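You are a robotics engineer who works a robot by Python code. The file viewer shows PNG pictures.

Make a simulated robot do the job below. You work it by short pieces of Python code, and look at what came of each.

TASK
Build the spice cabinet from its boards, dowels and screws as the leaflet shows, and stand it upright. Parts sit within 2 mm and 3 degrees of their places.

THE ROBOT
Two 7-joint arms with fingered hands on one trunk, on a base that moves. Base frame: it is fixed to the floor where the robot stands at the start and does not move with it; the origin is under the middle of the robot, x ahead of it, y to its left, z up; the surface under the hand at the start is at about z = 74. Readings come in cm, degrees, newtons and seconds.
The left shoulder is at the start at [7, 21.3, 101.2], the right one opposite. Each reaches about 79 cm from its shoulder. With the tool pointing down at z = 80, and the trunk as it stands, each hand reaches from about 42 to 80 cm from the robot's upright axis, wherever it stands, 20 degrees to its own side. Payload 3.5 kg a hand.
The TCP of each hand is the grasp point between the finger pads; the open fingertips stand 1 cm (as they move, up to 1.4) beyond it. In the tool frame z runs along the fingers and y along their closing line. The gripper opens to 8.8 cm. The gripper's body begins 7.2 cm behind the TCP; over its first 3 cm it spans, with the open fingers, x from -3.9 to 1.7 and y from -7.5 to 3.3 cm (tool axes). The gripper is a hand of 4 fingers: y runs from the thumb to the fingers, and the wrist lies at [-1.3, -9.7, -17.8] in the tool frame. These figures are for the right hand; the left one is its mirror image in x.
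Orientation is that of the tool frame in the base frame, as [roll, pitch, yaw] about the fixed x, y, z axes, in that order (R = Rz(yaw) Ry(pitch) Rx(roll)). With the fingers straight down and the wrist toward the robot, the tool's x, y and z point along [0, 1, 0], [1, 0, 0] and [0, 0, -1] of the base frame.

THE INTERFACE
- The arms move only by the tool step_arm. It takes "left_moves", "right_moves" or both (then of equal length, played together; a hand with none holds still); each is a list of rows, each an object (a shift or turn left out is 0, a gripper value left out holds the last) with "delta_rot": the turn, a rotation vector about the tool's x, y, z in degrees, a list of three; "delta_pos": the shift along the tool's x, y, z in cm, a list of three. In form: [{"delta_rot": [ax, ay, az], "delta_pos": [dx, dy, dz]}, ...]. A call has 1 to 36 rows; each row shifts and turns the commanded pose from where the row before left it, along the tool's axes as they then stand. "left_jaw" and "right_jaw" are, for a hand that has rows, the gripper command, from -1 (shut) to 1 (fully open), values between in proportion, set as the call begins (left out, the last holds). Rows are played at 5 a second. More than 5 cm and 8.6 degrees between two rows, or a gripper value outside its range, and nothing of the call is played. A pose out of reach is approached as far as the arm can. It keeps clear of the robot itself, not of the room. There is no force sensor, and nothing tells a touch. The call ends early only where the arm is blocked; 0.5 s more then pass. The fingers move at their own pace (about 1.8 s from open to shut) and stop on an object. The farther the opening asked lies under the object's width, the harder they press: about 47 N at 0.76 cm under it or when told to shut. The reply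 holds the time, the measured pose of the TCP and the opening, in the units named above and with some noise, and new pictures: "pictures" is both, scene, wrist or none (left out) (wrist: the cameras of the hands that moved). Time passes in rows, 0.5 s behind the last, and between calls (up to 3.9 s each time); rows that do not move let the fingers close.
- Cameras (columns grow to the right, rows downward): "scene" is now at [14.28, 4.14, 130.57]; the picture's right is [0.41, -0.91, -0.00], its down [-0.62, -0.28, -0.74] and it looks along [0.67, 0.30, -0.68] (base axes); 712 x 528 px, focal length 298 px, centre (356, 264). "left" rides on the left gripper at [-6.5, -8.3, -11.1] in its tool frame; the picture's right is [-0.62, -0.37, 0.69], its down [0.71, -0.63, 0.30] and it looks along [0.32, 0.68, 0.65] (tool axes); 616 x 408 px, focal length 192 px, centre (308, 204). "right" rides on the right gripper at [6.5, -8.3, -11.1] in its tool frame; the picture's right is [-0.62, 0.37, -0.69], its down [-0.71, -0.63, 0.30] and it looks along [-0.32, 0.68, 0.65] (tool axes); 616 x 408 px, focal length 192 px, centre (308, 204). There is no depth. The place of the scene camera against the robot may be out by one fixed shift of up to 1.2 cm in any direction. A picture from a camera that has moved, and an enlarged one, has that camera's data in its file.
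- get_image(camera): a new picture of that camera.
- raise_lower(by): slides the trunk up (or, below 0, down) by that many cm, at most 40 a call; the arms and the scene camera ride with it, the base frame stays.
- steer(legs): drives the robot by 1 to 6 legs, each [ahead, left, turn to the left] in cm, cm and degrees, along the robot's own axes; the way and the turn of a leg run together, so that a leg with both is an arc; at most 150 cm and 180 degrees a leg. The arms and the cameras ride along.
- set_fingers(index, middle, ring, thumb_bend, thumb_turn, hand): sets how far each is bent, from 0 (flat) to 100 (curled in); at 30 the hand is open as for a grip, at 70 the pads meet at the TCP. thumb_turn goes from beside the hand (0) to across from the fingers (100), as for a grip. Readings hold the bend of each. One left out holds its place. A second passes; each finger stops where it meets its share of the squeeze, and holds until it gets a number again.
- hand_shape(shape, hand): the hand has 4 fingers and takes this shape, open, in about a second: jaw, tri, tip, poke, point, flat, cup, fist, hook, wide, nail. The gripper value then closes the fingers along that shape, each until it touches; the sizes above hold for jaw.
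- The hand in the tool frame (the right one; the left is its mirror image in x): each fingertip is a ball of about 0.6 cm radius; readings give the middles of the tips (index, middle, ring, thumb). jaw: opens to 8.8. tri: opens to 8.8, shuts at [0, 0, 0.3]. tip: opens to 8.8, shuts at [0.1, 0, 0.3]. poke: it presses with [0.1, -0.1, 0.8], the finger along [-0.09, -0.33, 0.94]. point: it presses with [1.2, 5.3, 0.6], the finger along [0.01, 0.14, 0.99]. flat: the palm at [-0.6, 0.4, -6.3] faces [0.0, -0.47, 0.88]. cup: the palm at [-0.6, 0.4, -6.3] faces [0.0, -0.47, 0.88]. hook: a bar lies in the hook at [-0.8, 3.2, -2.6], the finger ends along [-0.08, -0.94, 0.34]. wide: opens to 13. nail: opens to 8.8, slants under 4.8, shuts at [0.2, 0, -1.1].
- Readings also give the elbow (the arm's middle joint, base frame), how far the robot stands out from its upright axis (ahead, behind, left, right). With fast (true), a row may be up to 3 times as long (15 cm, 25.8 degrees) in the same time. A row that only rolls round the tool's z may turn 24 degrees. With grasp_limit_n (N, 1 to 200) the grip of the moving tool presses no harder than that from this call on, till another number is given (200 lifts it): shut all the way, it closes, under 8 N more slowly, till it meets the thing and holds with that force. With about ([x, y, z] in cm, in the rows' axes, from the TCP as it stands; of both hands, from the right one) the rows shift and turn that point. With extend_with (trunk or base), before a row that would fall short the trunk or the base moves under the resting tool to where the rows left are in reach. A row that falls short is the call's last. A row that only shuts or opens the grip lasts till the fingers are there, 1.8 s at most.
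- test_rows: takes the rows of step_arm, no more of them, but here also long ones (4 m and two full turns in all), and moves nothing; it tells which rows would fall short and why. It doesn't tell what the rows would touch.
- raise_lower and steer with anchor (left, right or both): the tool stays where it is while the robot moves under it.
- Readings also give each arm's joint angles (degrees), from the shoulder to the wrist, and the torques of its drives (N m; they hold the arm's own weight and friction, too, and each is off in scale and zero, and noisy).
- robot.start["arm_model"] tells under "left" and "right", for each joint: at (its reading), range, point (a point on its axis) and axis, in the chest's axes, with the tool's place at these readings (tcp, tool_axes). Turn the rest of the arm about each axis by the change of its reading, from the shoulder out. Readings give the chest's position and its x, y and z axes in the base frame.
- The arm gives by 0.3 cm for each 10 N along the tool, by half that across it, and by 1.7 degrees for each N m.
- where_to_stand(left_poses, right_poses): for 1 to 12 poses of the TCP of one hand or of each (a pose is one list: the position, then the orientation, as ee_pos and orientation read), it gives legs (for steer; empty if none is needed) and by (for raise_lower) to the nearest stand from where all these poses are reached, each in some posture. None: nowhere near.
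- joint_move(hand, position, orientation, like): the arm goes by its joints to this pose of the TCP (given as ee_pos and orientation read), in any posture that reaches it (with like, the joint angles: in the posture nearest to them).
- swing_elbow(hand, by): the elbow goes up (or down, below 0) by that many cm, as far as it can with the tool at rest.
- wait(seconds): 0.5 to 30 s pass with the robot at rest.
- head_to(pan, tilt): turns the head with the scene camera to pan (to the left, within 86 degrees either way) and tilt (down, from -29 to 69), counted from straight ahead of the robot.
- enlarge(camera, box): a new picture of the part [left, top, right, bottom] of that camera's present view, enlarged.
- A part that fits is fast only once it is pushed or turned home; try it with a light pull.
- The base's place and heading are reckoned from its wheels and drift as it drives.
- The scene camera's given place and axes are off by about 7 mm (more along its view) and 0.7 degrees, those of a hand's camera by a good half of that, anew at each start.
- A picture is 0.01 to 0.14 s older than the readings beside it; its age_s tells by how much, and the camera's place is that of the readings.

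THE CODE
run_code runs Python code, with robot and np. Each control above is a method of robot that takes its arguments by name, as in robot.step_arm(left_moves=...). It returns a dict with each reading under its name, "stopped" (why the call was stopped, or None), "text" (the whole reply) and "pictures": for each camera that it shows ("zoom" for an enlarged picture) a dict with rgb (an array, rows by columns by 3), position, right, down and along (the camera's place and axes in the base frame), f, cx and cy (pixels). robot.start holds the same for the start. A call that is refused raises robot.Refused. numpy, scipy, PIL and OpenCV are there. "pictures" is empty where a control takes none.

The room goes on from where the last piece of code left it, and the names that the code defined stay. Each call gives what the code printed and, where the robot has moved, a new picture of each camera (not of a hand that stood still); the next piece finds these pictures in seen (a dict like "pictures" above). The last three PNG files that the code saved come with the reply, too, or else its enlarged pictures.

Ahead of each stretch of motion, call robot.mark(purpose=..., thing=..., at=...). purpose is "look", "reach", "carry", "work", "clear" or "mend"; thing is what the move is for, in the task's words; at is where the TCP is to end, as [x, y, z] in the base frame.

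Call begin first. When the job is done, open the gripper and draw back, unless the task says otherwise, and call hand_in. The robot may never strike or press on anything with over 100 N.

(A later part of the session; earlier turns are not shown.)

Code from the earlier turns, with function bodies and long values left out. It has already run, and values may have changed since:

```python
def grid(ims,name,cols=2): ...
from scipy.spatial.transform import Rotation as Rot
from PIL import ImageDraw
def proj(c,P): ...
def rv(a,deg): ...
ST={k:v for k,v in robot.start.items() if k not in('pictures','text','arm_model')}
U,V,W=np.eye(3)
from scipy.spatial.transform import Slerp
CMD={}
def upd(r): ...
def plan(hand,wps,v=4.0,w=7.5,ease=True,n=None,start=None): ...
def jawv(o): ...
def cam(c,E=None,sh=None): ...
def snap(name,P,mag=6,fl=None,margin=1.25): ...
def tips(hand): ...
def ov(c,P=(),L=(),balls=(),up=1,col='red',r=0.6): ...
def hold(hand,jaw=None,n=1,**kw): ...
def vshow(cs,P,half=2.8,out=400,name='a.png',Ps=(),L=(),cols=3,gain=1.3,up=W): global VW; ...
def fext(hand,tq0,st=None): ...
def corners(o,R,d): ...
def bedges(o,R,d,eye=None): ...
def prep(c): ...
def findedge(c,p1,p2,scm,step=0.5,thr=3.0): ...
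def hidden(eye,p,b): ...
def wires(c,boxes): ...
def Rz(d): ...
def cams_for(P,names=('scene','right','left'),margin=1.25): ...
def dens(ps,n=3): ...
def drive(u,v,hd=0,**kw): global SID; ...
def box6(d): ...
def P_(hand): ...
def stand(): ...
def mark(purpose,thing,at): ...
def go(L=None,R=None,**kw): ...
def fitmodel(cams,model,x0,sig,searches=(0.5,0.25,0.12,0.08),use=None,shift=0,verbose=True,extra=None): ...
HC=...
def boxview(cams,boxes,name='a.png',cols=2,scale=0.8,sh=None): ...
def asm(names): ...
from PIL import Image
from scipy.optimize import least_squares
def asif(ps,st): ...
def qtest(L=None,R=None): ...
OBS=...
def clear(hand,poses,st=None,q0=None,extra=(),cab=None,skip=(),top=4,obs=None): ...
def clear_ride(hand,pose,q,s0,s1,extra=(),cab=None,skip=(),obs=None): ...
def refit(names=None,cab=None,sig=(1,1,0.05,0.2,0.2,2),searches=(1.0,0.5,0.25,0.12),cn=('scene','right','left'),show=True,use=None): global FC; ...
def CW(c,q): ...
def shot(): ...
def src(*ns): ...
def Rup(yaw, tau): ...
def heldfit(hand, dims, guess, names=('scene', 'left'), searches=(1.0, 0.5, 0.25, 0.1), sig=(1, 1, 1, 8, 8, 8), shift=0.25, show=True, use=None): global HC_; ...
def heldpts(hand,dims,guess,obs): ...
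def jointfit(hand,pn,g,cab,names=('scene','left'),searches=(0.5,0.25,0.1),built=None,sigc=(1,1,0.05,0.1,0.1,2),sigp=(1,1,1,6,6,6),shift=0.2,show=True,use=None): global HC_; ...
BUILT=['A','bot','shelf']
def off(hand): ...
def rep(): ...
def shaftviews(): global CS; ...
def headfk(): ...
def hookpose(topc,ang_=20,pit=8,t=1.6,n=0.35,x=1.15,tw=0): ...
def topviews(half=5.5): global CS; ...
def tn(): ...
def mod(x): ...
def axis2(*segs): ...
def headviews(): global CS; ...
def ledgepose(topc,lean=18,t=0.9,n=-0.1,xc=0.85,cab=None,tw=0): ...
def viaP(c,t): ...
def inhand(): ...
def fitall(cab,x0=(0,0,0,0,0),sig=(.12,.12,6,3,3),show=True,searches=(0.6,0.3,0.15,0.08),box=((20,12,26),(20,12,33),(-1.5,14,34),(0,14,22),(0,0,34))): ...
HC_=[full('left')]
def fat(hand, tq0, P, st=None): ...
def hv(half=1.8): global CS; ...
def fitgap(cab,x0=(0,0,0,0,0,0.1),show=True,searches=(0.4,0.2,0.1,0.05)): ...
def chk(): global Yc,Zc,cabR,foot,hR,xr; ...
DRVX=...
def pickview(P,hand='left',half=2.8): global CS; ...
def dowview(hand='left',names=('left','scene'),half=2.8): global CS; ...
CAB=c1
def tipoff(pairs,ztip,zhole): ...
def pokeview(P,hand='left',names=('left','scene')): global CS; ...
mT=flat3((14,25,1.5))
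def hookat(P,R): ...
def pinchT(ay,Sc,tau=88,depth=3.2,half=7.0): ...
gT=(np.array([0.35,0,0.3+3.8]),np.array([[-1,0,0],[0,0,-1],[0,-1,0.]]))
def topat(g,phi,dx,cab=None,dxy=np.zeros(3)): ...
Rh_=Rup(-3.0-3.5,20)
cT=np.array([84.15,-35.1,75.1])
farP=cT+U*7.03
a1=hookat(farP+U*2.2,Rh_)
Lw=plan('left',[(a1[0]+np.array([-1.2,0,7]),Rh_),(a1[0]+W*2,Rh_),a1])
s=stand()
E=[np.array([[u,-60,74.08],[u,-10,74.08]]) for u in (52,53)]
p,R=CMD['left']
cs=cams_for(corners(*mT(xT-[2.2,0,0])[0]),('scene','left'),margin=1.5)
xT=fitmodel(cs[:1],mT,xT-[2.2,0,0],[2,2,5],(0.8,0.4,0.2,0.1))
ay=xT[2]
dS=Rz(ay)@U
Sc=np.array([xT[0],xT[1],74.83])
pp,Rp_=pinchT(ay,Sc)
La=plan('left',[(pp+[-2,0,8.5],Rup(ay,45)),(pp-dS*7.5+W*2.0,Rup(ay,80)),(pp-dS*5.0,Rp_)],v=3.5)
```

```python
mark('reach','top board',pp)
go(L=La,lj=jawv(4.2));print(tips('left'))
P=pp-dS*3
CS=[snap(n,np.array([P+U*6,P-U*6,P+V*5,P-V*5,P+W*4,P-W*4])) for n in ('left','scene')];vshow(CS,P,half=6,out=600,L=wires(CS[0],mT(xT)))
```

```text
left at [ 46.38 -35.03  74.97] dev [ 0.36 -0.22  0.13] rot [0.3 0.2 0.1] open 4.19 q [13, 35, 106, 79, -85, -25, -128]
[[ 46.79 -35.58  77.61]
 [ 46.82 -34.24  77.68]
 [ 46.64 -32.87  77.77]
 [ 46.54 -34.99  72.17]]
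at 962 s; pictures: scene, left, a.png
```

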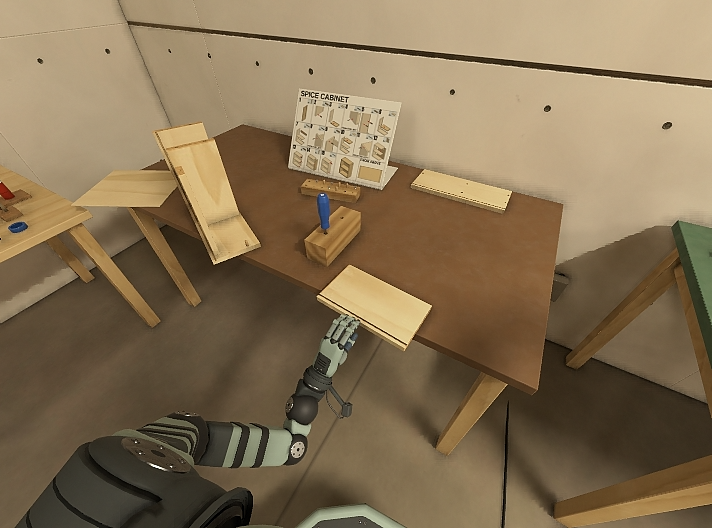

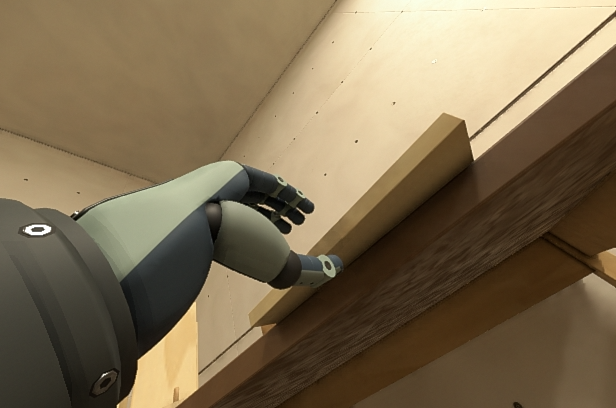

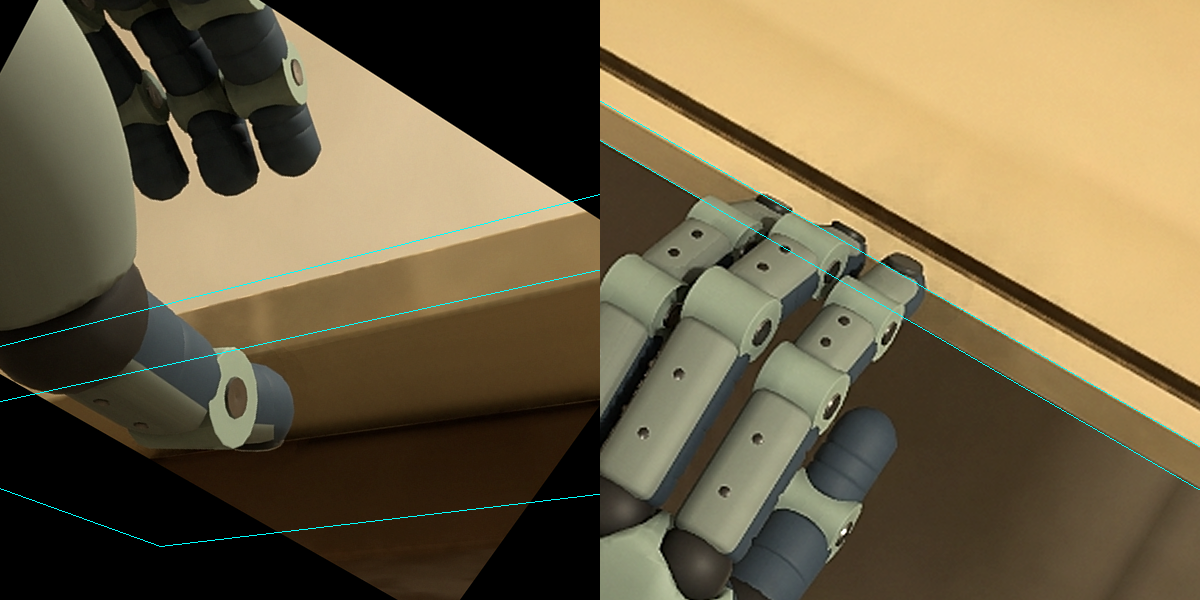

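```python
o_=off('left')
go(L=plan('left',[(pp-o_*[1,0.5,1]-W*0.05,Rp_)],v=1.8))
hold('left',-1,n=1,grasp_limit_n=200);print(ST['left_fingertips'])
hold('left',n=2,quiet=True);print(ST['left_fingertips'],ST['left_opening'])
mark('carry','top board',topat(gT,30,1.7)[0])
p,R=CMD['left'];go(L=plan('left',[(p+W*3.5-U*0.8,R)],v=1.3));print(ST['left_fingertips'])
gT0=(np.array([0.35,0,4.1]),gT[1]);DT=np.array([25,14,1.5])
g1=heldfit('left',DT,gT0)
```

```text
left at [ 51.09 -35.28  74.65] dev [ 0.44 -0.21 -0.01] rot [0.  0.1 0.1] open 4.19 q [12, 28, 121, 73, -71, -32, -129]
left at [ 51.07 -35.16  74.72] dev [ 0.42 -0.09  0.06] rot [ 0.3  0.1 -0.1] open 0.62 q [12, 28, 121, 73, -71, -32, -129]
[[-0.51, 1.06, 0.37], [0.82, 0.96, 0.27], [2.31, 1.0, -0.02], [-0.14, -1.08, 0.18]]
[[-0.51, 1.06, 0.37], [0.82, 0.96, 0.27], [2.31, 1.0, -0.02], [-0.14, -1.08, 0.18]] 0.54
left at [ 50.21 -35.36  78.24] dev [ 0.36 -0.29  0.08] rot [ 0.2  0.1 -0.1] open 0.49 q [12, 35, 118, 86, -71, -25, -135]
[[-0.49, 1.08, 0.44], [0.81, 0.92, 0.33], [2.19, 0.73, -0.06], [-0.47, -0.96, 0.16]]
fit [ 54.6  -35.3   78.13  -4.43   4.33   3.26] n 77 inl 38 edges 9 sd [0.08 0.15 0.21 0.21 0.21 0.14] shift [-0.05  0.18  0.13 -0.18]
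in hand [0.39 0.05 4.37] [ 4.   3.1 -4.9]
at 968 s; pictures: scene, left, a.png
```

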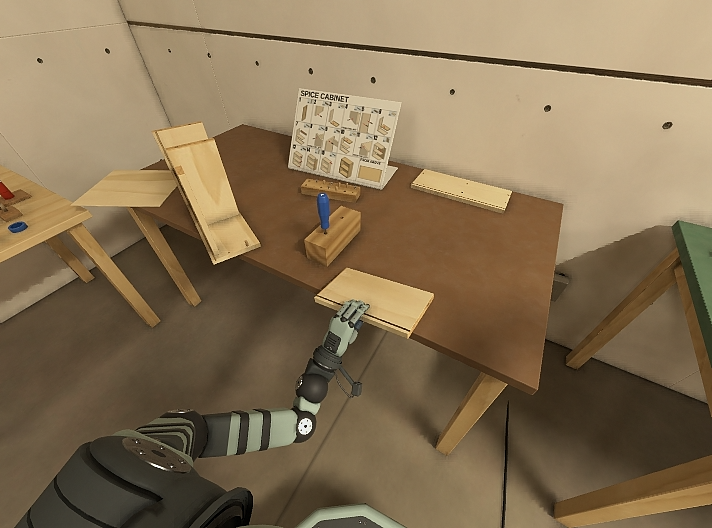

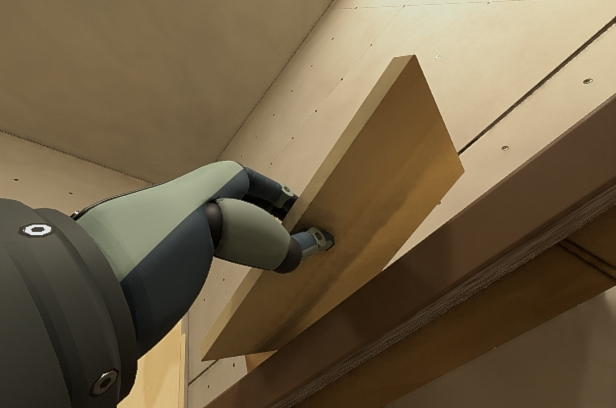

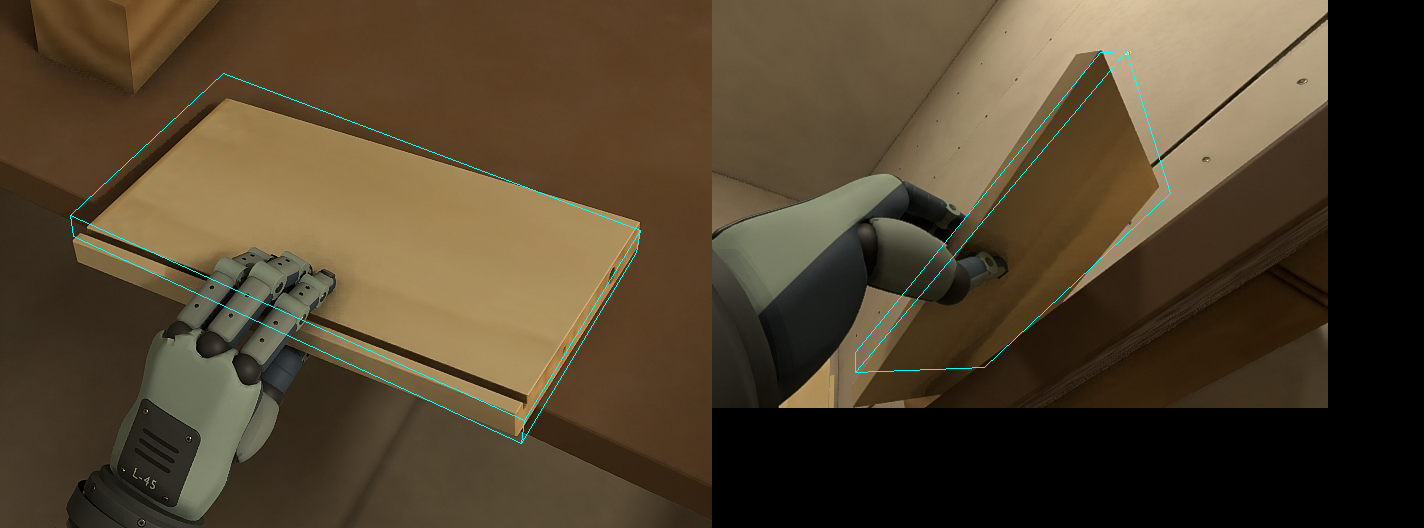

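```python
g1=heldpts('left',DT,gT0,[(0,2,73,240),(0,0,228,99),(0,4,640,222),(0,6,517,414)]);g1=heldfit('left',DT,g1,searches=(0.5,0.25,0.1))
def boxx(g,dims,nx=5,ny=3,r=1.0):
    return [(list(g[0]+g[1]@np.array([a*(dims[0]/2-r*0.5),b*(dims[1]/2-r*0.5),0])),r,'board') for a in np.linspace(-1,1,nx) for b in np.linspace(-1,1,ny)]
del OBS['top']
st=stand();SPl=(6,-52,30,st[3]);ex=boxx(g1,DT)
pl=topat(gT0,30,2);pre=(pl[0]+np.array([-3,-9,20.]),pl[1]);g=asif([pre],SPl)[0];print(g[0],pl[0])
p,R=CMD['left']
Lw=plan('left',[(p+np.array([0,1,9]),Slerp([0,1],Rot.from_matrix([R,g[1]]))(0.2).as_matrix()),g])
q=clear('left',Lw,extra=ex)
clear_ride('left',g,q,st,SPl,extra=ex);clear_ride('right',CMD['right'],np.array(ST['right_joint angles']),st,SPl,extra=DRVX)
clear('left',dens([pre,(pl[0]+np.array([0,-3,5]),pl[1]),pl],5),st=SPl,q0=q,extra=ex)
print(len(Lw),qtest(Lw))
```

```text
pts [ 54.34 -35.37  77.7  -10.69   4.34   2.52] 0.4
fit [ 54.27 -35.34  77.73  -0.04  -0.27  -0.1 ] n 312 inl 247 edges 16 sd [0.05 0.08 0.04 0.07 0.12 0.07] shift [-0.01 -0.05 -0.17  0.32]
in hand [ 0.33 -0.36  4.06] [-0.3 -0.1 -0. ]
[ 55.66 -31.35 110.68] [47.26  5.39 90.68]
left ikerr 0.0 [(0.9, 'table', 'board', 0), (4.4, 'block', 'board', 0), (7.5, 'blue', 'board', 1), (26.2, 'A', 'board', 0)] q [48, 37, 143, 128, -55, 78, -93]
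left ride [(5.1, 'blue', 'board', 8), (14.5, 'rail', 'board', 13), (15.9, 'block', 'board', 8), (23.3, 'table', 'board', 0)]
right ride [(10.4, 'green', 'drv', 0), (11.1, 'table', 'shaft', 13), (40.7, 'B', 'shaft', 13), (41.0, 'block', 'drv', 13)]
left ikerr 1.9 [(1.7, 'A', 'board', 10), (3.0, 'rail', 'board', 10), (3.3, 'table', 'board', 10), (10.3, 'block', 'board', 5)] q [70, 59, 77, 102, -46, 49, -24]
14 (True, 'every row is in reach ')
at 968 s; pictures: scene, a.png
```

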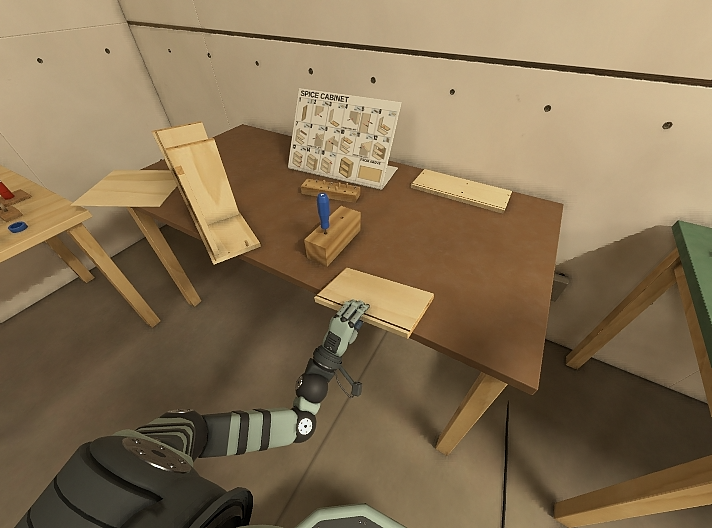

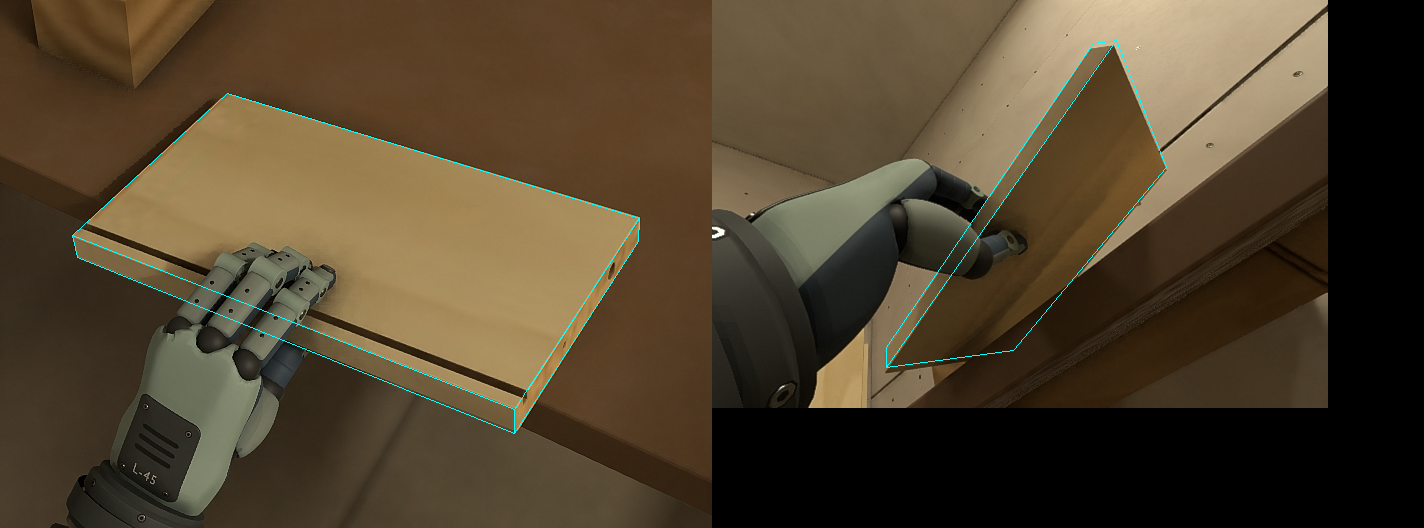

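```python
pre=(pl[0]+np.array([-1,-8,19.5]),pl[1]);g=asif([pre],SPl)[0]
Lw=plan('left',[(p+np.array([0,1,9]),Slerp([0,1],Rot.from_matrix([R,g[1]]))(0.2).as_matrix()),g])
go(L=Lw);print(ST['left_fingertips'])
drive(*SPl[:3]);print(ST['left_fingertips'])
g2=heldfit('left',DT,(g1[0],g1[1]),searches=(2,1.0,0.5,0.25,0.1))
```

```text
left at [ 58.01 -31.44 110.36] dev [ 0.12 -0.19  0.18] rot [0.2 0.1 0.2] open 0.51 q [47, 37, 147, 124, -34, 76, -75]
[[-0.52, 1.18, 0.39], [1.01, 0.82, 0.34], [2.35, 0.36, -0.02], [-0.45, -0.82, 0.11]]
stand [  6.07 -52.01  29.41 104.33] None
[[-0.52, 1.18, 0.39], [0.98, 0.82, 0.21], [2.2, 0.37, -0.01], [-0.45, -0.82, 0.11]]
fit [ 51.31  -4.09 109.43  -8.49   8.58  -6.61] n 303 inl 229 edges 12 sd [0.06 0.07 0.05 0.15 0.16 0.18] shift [ 0.24 -0.05 -0.08  0.11]
in hand [ 0.84 -1.09  3.91] [ 6.6  9.  -8. ]
at 974 s; pictures: scene, right, left, a.png
```

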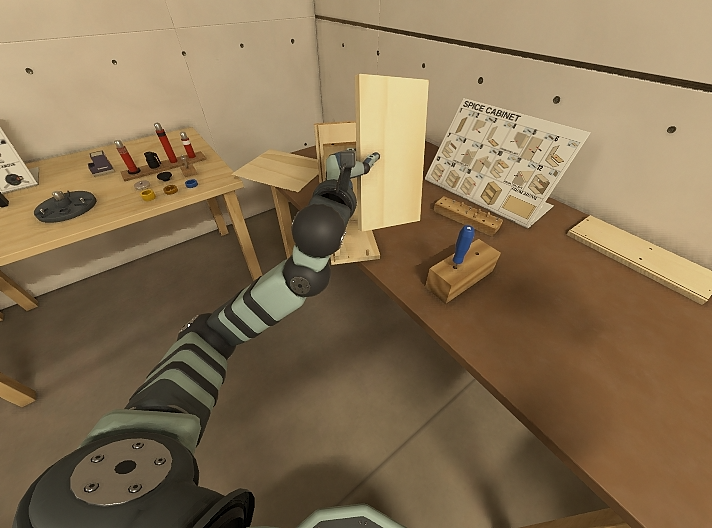

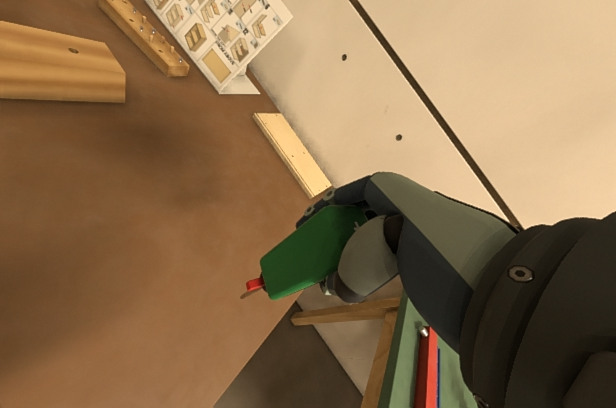

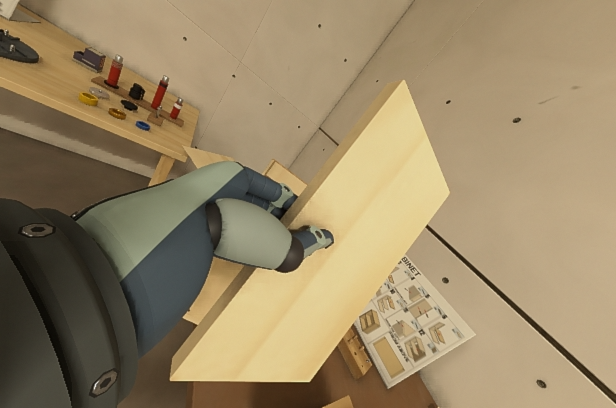

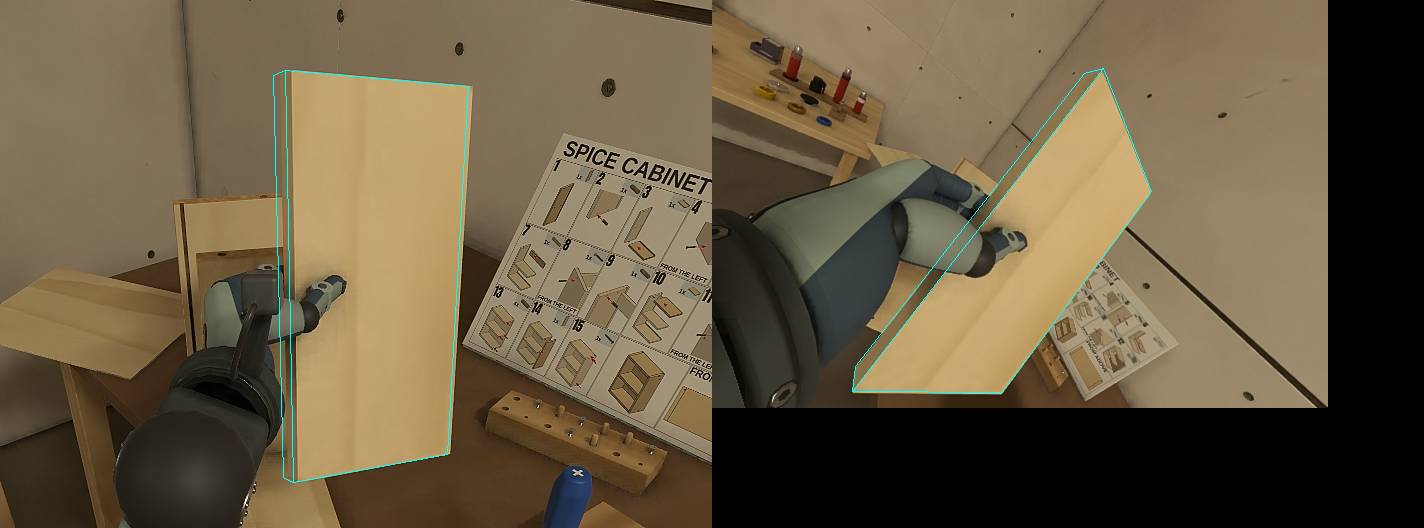

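```python
c1=refit(cab=CAB,cn=('scene',),sig=(2,2,.3,.3,.3,2),searches=(1.5,0.8,0.4,0.2,0.1));print(c1[0]-CAB[0])
ex=boxx(g2,DT)
pl=topat(g2,30,4.0,c1,dxy=np.array([0,-1.5,0]));print(pl[0],pl[1].round(2))
p,R=CMD['left']
Lw=plan('left',[(pl[0]+np.array([-0.5,-3.5,8]),pl[1]),pl])
clear('left',Lw,extra=ex,cab=c1);print(len(Lw),qtest(Lw))
```

```text
fit [72.51 34.35 75.7  -0.12 -0.06  0.08] n 212 inl 150 edges 22 sd [0.04 0.05 0.02 0.07 0.08 0.07] shift 
yaw -26.10
[-0.14  0.18 -0.04]
[47.09  4.3  92.57] [[ 0.14 -0.25  0.96]
 [ 0.35  0.92  0.19]
 [-0.93  0.31  0.22]]
left ikerr 0.0 [(3.5, 'A', 'board', 6), (4.3, 'rail', 'hand', 6), (5.2, 'table', 'board', 6), (9.1, 'blue', 'board', 0)] q [41, 42, 109, 89, -72, 26, -65]
7 (True, 'every row is in reach ')
at 974 s; pictures: scene, a.png
```

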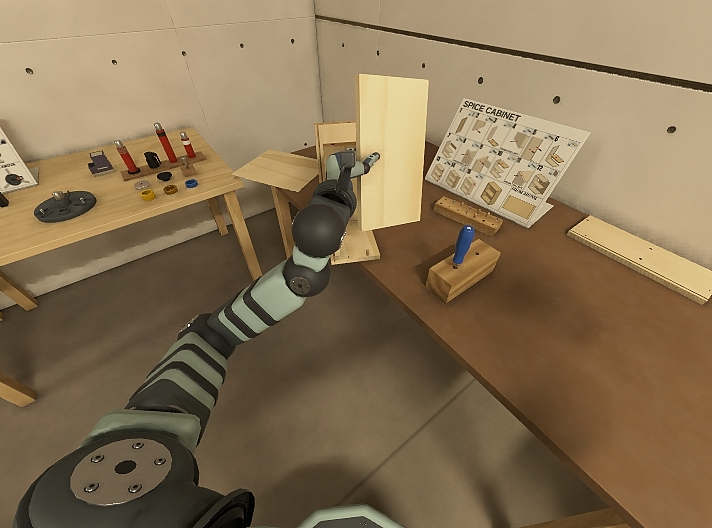

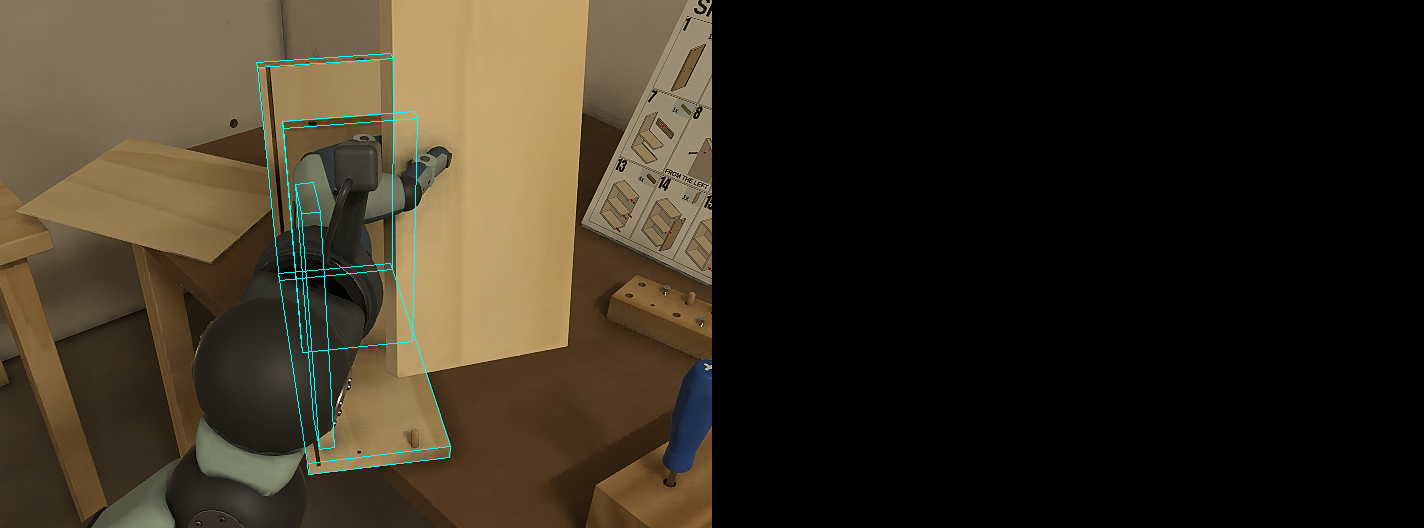

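```python
CAB=c1
go(L=Lw);print(ST['left_fingertips'])
def holeoff(g,cab):
    p,R=P_('left');Rw=R@g[1];c=p+R@g[0];Hh=c+Rw@np.array([-12.5,3.48-7,0]);D=CW(cab,HC['A_dT'])
    e=Rot.from_matrix(Rw@cab[1].T).as_rotvec();tilt=Rw[:,0]
    print('hole - dowel base',Hh-D,'X axis',tilt.round(3),'phi %.1f'%np.degrees(np.arctan2(np.cross(cab[1][:,1],Rw[:,1])[2],cab[1][:,1]@Rw[:,1])));return Hh,Rw
g3,c2=jointfit('left','top',g2,CAB,searches=(1.5,0.8,0.4,0.2,0.1));holeoff(g3,c2);print(g3[0],np.degrees(Rot.from_matrix(g3[1]@g2[1].T).as_rotvec()))
```

```text
left at [47.67  3.99 92.76] dev [ 0.58 -0.32  0.19] rot [-0.2  0.3  0.1] open 0.52 q [40, 41, 112, 91, -72, 26, -67]
[[-0.52, 1.18, 0.39], [0.98, 0.82, 0.21], [2.2, 0.37, -0.01], [-0.45, -0.82, 0.11]]
fit [72.4  34.4  75.65  0.12  0.03  0.12 51.81  4.   92.27 -0.1   3.75 -0.19] n 748 inl 512 edges 46 sd [0.05 0.05 0.04 0.04 0.04 0.04 0.02 0.02 0.04 0.09 0.06 0.12] shift [ 0.07 -0.08 -0.15  0.21]
cab [72.4  34.4  75.65] yaw -25.98 | low end in cab axes [ 4.09 -1.08  3.58] rot [29.8  1.2 -3.8]
hole - dowel base [-0.26 -1.91  3.85] X axis [0.07 0.01 1.  ] phi 29.8
[ 1.03 -1.18  3.86] [1.45 3.41 0.59]
at 976 s; pictures: scene, left, a.png
```

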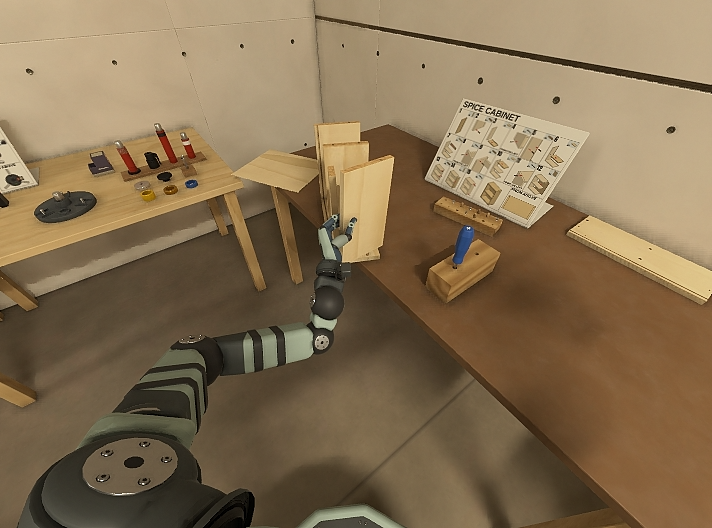

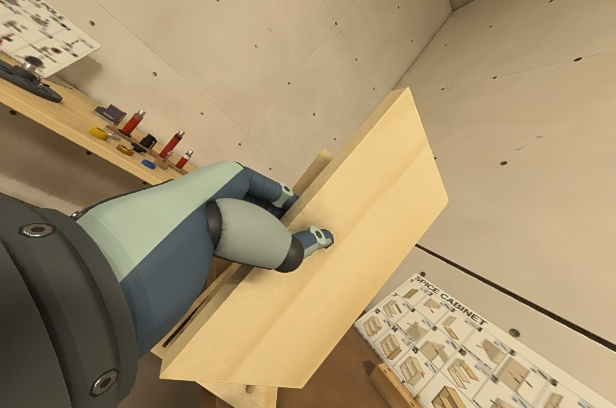

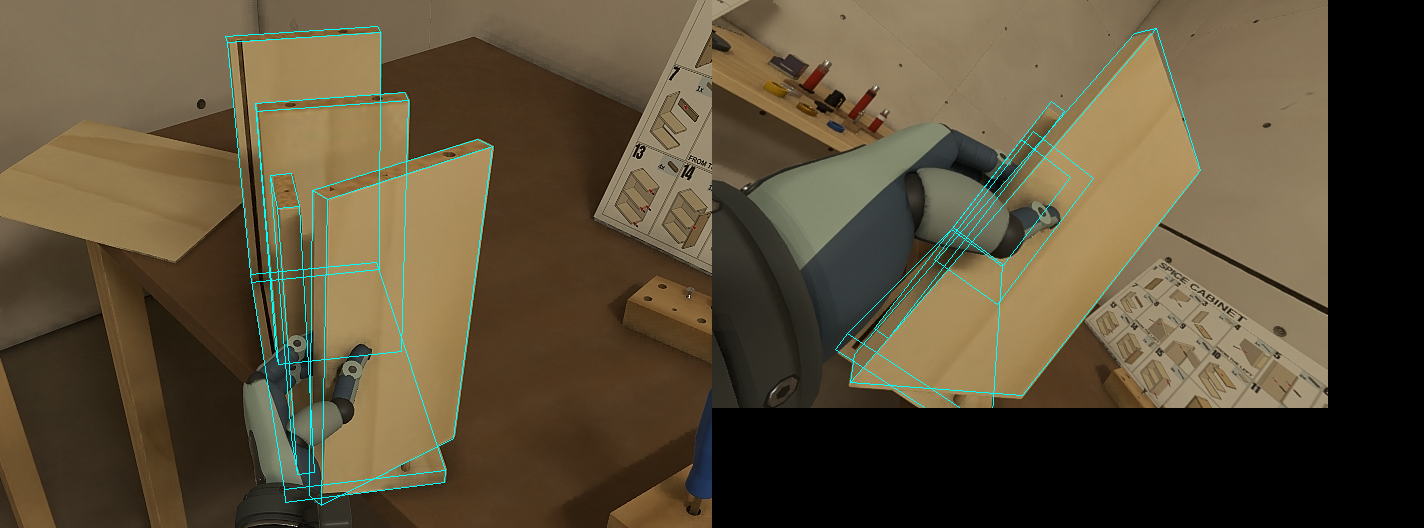

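```python
def corr(g,cab,h,phi=30,dxy=np.zeros(3),lead=0.0):
    # hand command that puts the board's hole h above the dowel base, board vertical (top leaning back by lead)
    Hh,Rw=holeoff(g,cab);Rt=Rz(phi)@cab[1];Rt=rv(Rt[:,2],lead+1e-9)@Rt;Q=Rt@Rw.T
    pm,Rm=P_('left');p,R=CMD['left'];T=CW(cab,HC['A_dT'])+W*h+dxy
    return (T+Q@(pm-Hh)+(p-pm),Q@R)
def topfit(g,cab,searches=(0.6,0.3,0.15,0.08),show=True,rest=None,names=('scene','left')):
    global HC_
    p,R=P_('left');mb_=box6(DT);mb_.R0=R@g[1];ma_=asm(BUILT);ma_.R0=cab[1]
    model=lambda x:ma_(x[:6])+mb_(x[6:]);x0=np.r_[cab[0],0,0,0,p+R@g[0],0,0,0]
    bc=corners(*mb_(x0[6:])[0]);low=np.vstack([bc[:4],CW(cab,[(-1.5,14,34),(-1.5,0,34),(0,0,28),(4,0,34)])]);allp=np.vstack([corners(*b) for b in model(x0)])
    HC_=cams_for(low,names,margin=1.15)+cams_for(allp,('scene',),margin=1.1)+cams_for(bc,[n for n in names if n!='scene'],margin=1.1)
    rm=lambda a:Rot.from_rotvec(np.radians(a)).as_matrix()
    def extra(x):
        Rw=rm(x[9:12])@mb_.R0;Hh=x[6:9]+Rw@np.array([-12.5,3.48-7,0]);D=x[:3]+rm(x[3:6])@cab[1]@np.array(HC['A_dT'])
        return np.array([((Hh-D)[2]-rest)/0.01])
    x=fitmodel(HC_,model,x0,np.r_[1,1,0.1,0.1,0.1,2,1,1,1,6,6,6],searches,shift=0.2,extra=extra if rest is not None else None)
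    cab=(x[:3],rm(x[3:6])@cab[1]);Rw=rm(x[9:12])@mb_.R0;g=(R.T@(x[6:9]-p),R.T@Rw)
    if show:
        D=CW(cab,HC['A_dT']);Hh=x[6:9]+Rw@np.array([-12.5,3.48-7,0]);ims=[]
        for i,c in enumerate(HC_[:2]):
            c=dict(c,cx=c['cx']+fitmodel.sh[2*i],cy=c['cy']+fitmodel.sh[2*i+1]);ims.append(ov(c,P=[Hh,D],L=wires(c,model(x))+[np.array([D,D+W*2])]))
        grid(ims,'a.png',2)
    holeoff(g,cab);return g,cab
t_=corr(g3,c2,2.45,lead=1.5)
go(L=plan('left',[(t_[0]+W*0.6-V*0.3,t_[1]),t_],v=1.2))
g4,c3=topfit(g3,c2)
```

```text
hole - dowel base [-0.26 -1.91  3.85] X axis [0.07 0.01 1.  ] phi 29.8
left at [46.64  5.66 90.58] dev [ 0.52 -0.42  0.12] rot [-0.1  0.3 -0.2] open 0.52 q [38, 39, 111, 81, -74, 19, -58]
fit [72.3  34.31 75.51  0.02  0.11  0.12 50.82  5.72 90.4  -0.99  0.68 -0.32] n 868 inl 660 edges 64 sd [0.04 0.03 0.03 0.04 0.04 0.04 0.03 0.02 0.04 0.07 0.06 0.1 ] shift [ 0.05 -0.24 -0.16  0.05  0.03 -0.25 -0.21  0.04]
hole - dowel base [-0.17 -0.17  2.34] X axis [-0.01  0.01  1.  ] phi 29.3
at 977 s; pictures: scene, left, a.png
```

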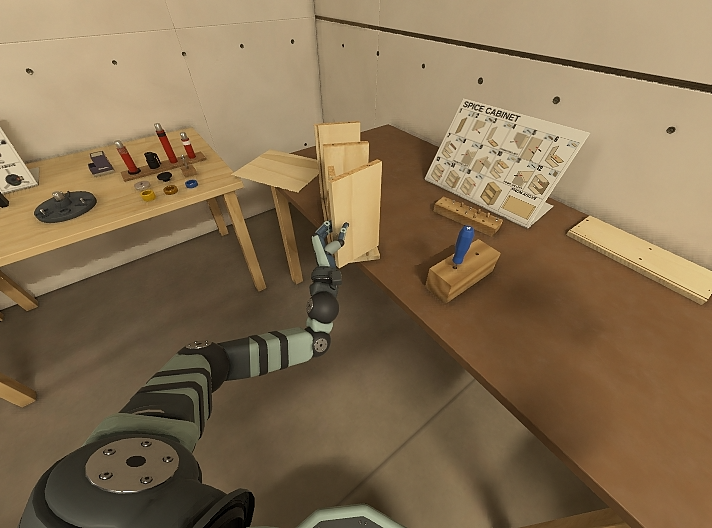

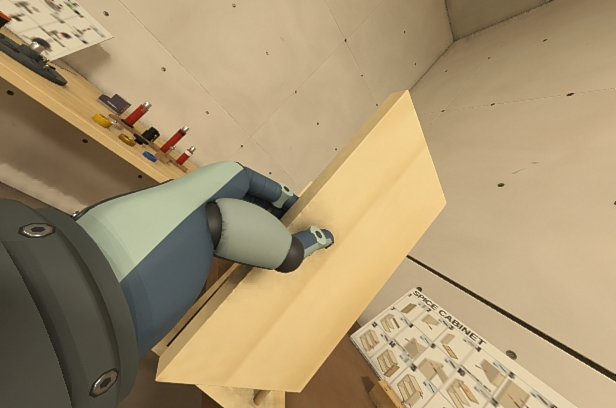

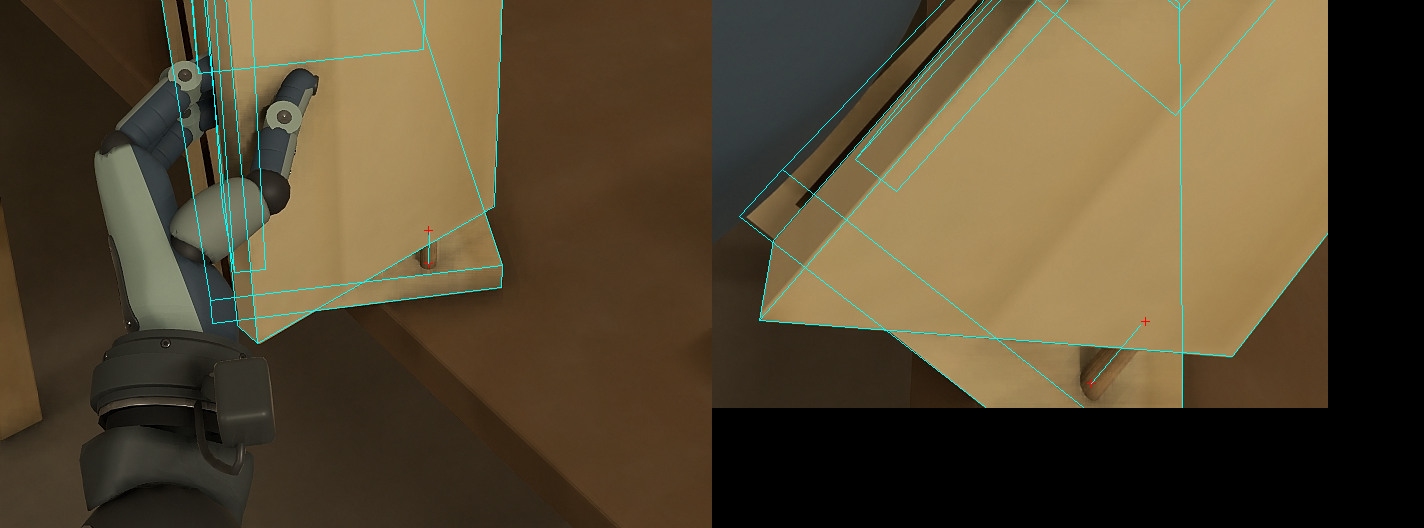

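```python
def fitmodel2(cams,model,x0,sig,searches=(0.5,0.25,0.12,0.08),use=None,sp=0.35,sr=0.3,verbose=True,extra=None,cx0=None):
    nm=sorted(set(c['name'] for c in cams));nx=len(x0);x0=np.array(x0,float);y=np.r_[x0,np.zeros(6*len(nm)) if cx0 is None else cx0];sig=np.array(sig,float)
    K0=[cam(c) for c in cams];ci_=[nm.index(c['name']) for c in cams]
    def Kof(i,y):
        k=dict(K0[i]);e=y[nx+6*ci_[i]:nx+6*ci_[i]+6];Q=Rot.from_rotvec(np.radians(e[3:])).as_matrix()
        k['position']=k['position']+e[:3]
        for a in ('right','down','along'): k[a]=Q@k[a]
        return k
    def Cof(i,y):
        k=Kof(i,y);c=cams[i];prep(c);d=dict(c);d['_K']=k;return d
    global cam
    cam0=cam
    def cam_(c): return c['_K'] if '_K' in c else cam0(c)
    cam=cam_
    try:
        for s in searches:
            M=[];bx=model(y[:nx])
            for ci in range(len(cams)):
                cc=Cof(ci,y);eye=cc['_K']['position']
                for bi,b in enumerate(bx):
                    for p1,p2,key in bedges(*b,eye):
                        if use and not use(ci,bi,key): continue
                        f=findedge(cc,p1,p2,s)
                        f=[a for a in f if not any(hidden(eye,p1+a[0]*(p2-p1),ob_) for bj,ob_ in enumerate(bx) if bj!=bi)]
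                        if len(f)>=2: M.append((ci,bi,key,*[np.array([a[j] for a in f]) for j in range(4)]))
            sd=max(0.025,s/4)
            def resid(y):
                ed=[{k:(a,b) for a,b,k in bedges(*bb)} for bb in model(y[:nx])];K=[Kof(i,y) for i in range(len(cams))]
                return [((proj(K[ci],ed[bi][key][0]+np.outer(t,ed[bi][key][1]-ed[bi][key][0]))-e)*nr).sum(1)*k for ci,bi,key,t,e,nr,k in M]
            def res(y):
                r=[np.sign(q)*np.sqrt(np.log1p((q/sd)**2))*np.sqrt(3/max(3,len(q))) for q in resid(y)]
                r.append((y[:nx]-x0)/sig);r.append(y[nx:]/np.tile([sp]*3+[sr]*3,len(nm)))
                if extra: r.append(extra(y[:nx]))
                return np.concatenate(r)
            so=least_squares(res,y,x_scale='jac');y=so.x
        r=np.concatenate(resid(y));C=np.linalg.pinv(so.jac.T@so.jac)
        if verbose: print('fit2',y[:nx].round(2),'n',len(r),'inl',(np.abs(r)<0.05).sum(),'edges',len(M),dict(zip(nm,y[nx:].reshape(-1,6).round(2).tolist())))
        fitmodel2.K=[Kof(i,y) for i in range(len(cams))];fitmodel2.C=C[:nx,:nx];fitmodel2.cx=y[nx:]
    finally: cam=cam0
    return y[:nx]
def ovK(c,K,P=(),L=(),up=1):
    im=Image.fromarray(c['rgb']);im=im.resize((int(im.width*up),int(im.height*up)),Image.LANCZOS);d=ImageDraw.Draw(im);f=lambda Q:(proj(K,np.atleast_2d(Q))+0.5)*up-0.5
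    for p in P:
        x,y=f(p)[0];d.line([x-4,y,x+4,y],fill='red');d.line([x,y-4,x,y+4],fill='red')
    for l in L: d.line([tuple(q) for q in f(l)],fill='cyan')
    return im
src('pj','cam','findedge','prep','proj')
```

```text
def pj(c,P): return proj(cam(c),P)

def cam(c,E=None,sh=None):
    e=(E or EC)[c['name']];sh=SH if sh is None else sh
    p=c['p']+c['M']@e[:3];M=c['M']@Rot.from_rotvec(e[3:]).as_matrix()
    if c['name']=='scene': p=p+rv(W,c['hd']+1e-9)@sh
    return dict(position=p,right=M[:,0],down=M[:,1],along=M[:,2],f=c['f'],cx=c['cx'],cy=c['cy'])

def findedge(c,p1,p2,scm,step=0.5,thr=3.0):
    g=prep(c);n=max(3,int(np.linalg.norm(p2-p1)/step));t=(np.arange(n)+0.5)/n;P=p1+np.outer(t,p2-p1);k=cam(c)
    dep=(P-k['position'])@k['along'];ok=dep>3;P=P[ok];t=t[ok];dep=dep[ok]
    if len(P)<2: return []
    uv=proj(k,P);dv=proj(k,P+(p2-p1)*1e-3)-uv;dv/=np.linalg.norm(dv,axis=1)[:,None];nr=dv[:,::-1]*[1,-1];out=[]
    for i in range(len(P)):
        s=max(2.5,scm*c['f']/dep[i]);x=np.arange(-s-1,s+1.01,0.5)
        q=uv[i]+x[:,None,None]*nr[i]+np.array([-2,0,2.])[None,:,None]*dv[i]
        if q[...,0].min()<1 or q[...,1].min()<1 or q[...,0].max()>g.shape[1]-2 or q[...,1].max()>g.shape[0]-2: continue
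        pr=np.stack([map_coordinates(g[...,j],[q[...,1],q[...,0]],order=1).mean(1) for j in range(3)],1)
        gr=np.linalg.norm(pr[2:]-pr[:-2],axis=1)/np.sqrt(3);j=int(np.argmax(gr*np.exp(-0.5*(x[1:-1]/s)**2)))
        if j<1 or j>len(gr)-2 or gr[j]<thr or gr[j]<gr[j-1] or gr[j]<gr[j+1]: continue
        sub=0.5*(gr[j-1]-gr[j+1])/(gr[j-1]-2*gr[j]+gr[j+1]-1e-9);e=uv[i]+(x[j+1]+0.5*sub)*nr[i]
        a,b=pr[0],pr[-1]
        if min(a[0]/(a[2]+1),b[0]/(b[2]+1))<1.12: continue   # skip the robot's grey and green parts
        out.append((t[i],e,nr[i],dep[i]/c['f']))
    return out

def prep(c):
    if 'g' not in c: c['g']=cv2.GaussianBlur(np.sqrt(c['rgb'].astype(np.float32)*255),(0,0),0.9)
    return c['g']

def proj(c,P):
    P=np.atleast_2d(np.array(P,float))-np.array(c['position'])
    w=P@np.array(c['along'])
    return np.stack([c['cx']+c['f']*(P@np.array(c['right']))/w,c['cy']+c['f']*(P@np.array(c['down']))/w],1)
at 977 s; pictures: none, as the robot has not moved
```

```python
rm=lambda a:Rot.from_rotvec(np.radians(a)).as_matrix()
def topfit(g,cab,searches=(0.6,0.3,0.15,0.08),show=True,rest=None,names=('scene','left'),cx0=None):
    global HC_
    p,R=P_('left');mb_=box6(DT);mb_.R0=R@g[1];ma_=asm(BUILT);ma_.R0=cab[1]
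    model=lambda x:ma_(x[:6])+mb_(x[6:]);x0=np.r_[cab[0],0,0,0,p+R@g[0],0,0,0]
    bc=corners(*mb_(x0[6:])[0]);low=np.vstack([bc[:4],CW(cab,[(-1.5,14,34),(-1.5,0,34),(0,0,28),(4,0,34)])]);allp=np.vstack([corners(*b) for b in model(x0)])
    HC_=cams_for(low,names,margin=1.2)+cams_for(allp,('scene',),margin=1.1)+cams_for(bc,[n for n in names if n!='scene'],margin=1.1)
    def ho(x):
        Rw=rm(x[9:12])@mb_.R0;return x[6:9]+Rw@np.array([-12.5,3.48-7,0])-(x[:3]+rm(x[3:6])@cab[1]@np.array(HC['A_dT']))
    x=fitmodel2(HC_,model,x0,np.r_[1,1,0.1,0.15,0.15,2,1,1,1,6,6,6],searches,extra=(lambda x:np.array([(ho(x)[2]-rest)/0.01])) if rest is not None else None,cx0=cx0)
    J=np.array([(ho(x+1e-4*e)-ho(x))/1e-4 for e in np.eye(12)]).T;print('sd',np.sqrt(np.diag(J@fitmodel2.C@J.T)))
    cab=(x[:3],rm(x[3:6])@cab[1]);Rw=rm(x[9:12])@mb_.R0;g=(R.T@(x[6:9]-p),R.T@Rw)
    if show:
        D=CW(cab,HC['A_dT']);Hh=x[6:9]+Rw@np.array([-12.5,3.48-7,0])
        grid([ovK(c,K,P=[Hh,D],L=wires(c,model(x))+[np.array([D,D+W*2])]) for c,K in list(zip(HC_,fitmodel2.K))[:2]],'a.png',2)
    holeoff(g,cab);return g,cab
g5,c4=topfit(g4,c3,searches=(0.4,0.2,0.1,0.06))
```

```text
fit2 [72.54 34.37 75.49  0.01  0.01 -0.26 50.86  5.77 90.46  0.25 -0.09  0.14] n 936 inl 741 edges 67 {'left': [0.13, -0.17, 0.27, 0.11, -0.06, 0.37], 'scene': [-0.17, 0.16, -0.09, -0.02, 0.08, -0.23]}
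sd [0.02 0.03 0.02]
hole - dowel base [-0.22 -0.19  2.44] X axis [-0.01  0.01  1.  ] phi 29.7
at 977 s; pictures: a.png
```

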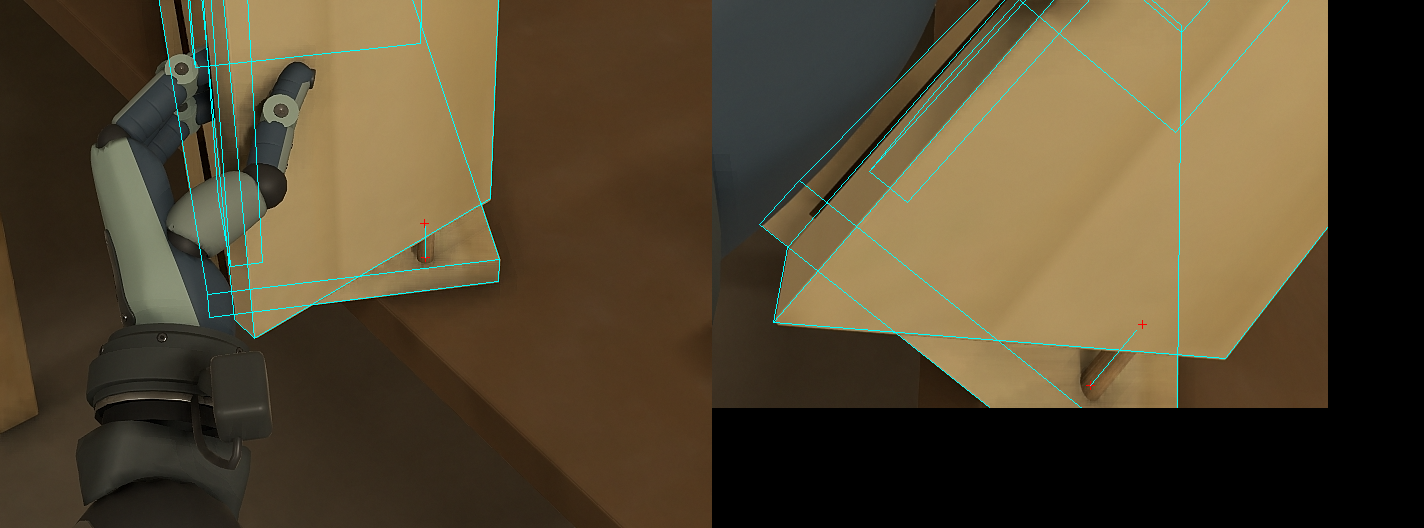

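```python
CAB=c4;p,R=CMD['left'];dd=np.array([0.27,0.18,0])
tq=np.array(ST['left_joint torques'])
go(L=[(p+dd-W*0.1,R),(p+dd-W*0.35,R),(p+dd-W*0.7,R),(p+dd-W*1.05,R)]);print(fext('left',tq),ST['left_fingertips'])
g6,c5=topfit(g5,c4,searches=(0.5,0.25,0.1,0.06),cx0=fitmodel2.cx)
```

```text
left at [46.86  5.91 89.76] dev [ 0.46 -0.34  0.35] rot [ 0.1 -0.   0.1] open 0.52 q [38, 37, 111, 77, -74, 17, -55]
[-0.42  0.73  3.09] [[-0.52, 1.18, 0.39], [0.96, 0.62, 0.16], [2.19, 0.35, -0.03], [-0.45, -0.82, 0.11]]
fit2 [72.57 34.38 75.48 -0.   -0.01  0.   51.1   5.97 89.61  0.36 -0.22  0.13] n 983 inl 792 edges 67 {'left': [0.13, -0.18, 0.21, 0.16, -0.0, 0.36], 'scene': [-0.14, 0.18, -0.08, -0.02, 0.08, -0.24]}
sd [0.02 0.03 0.03]
hole - dowel base [0.11 0.13 1.63] X axis [-0.03  0.    1.  ] phi 30.1
at 978 s; pictures: scene, left, a.png
```

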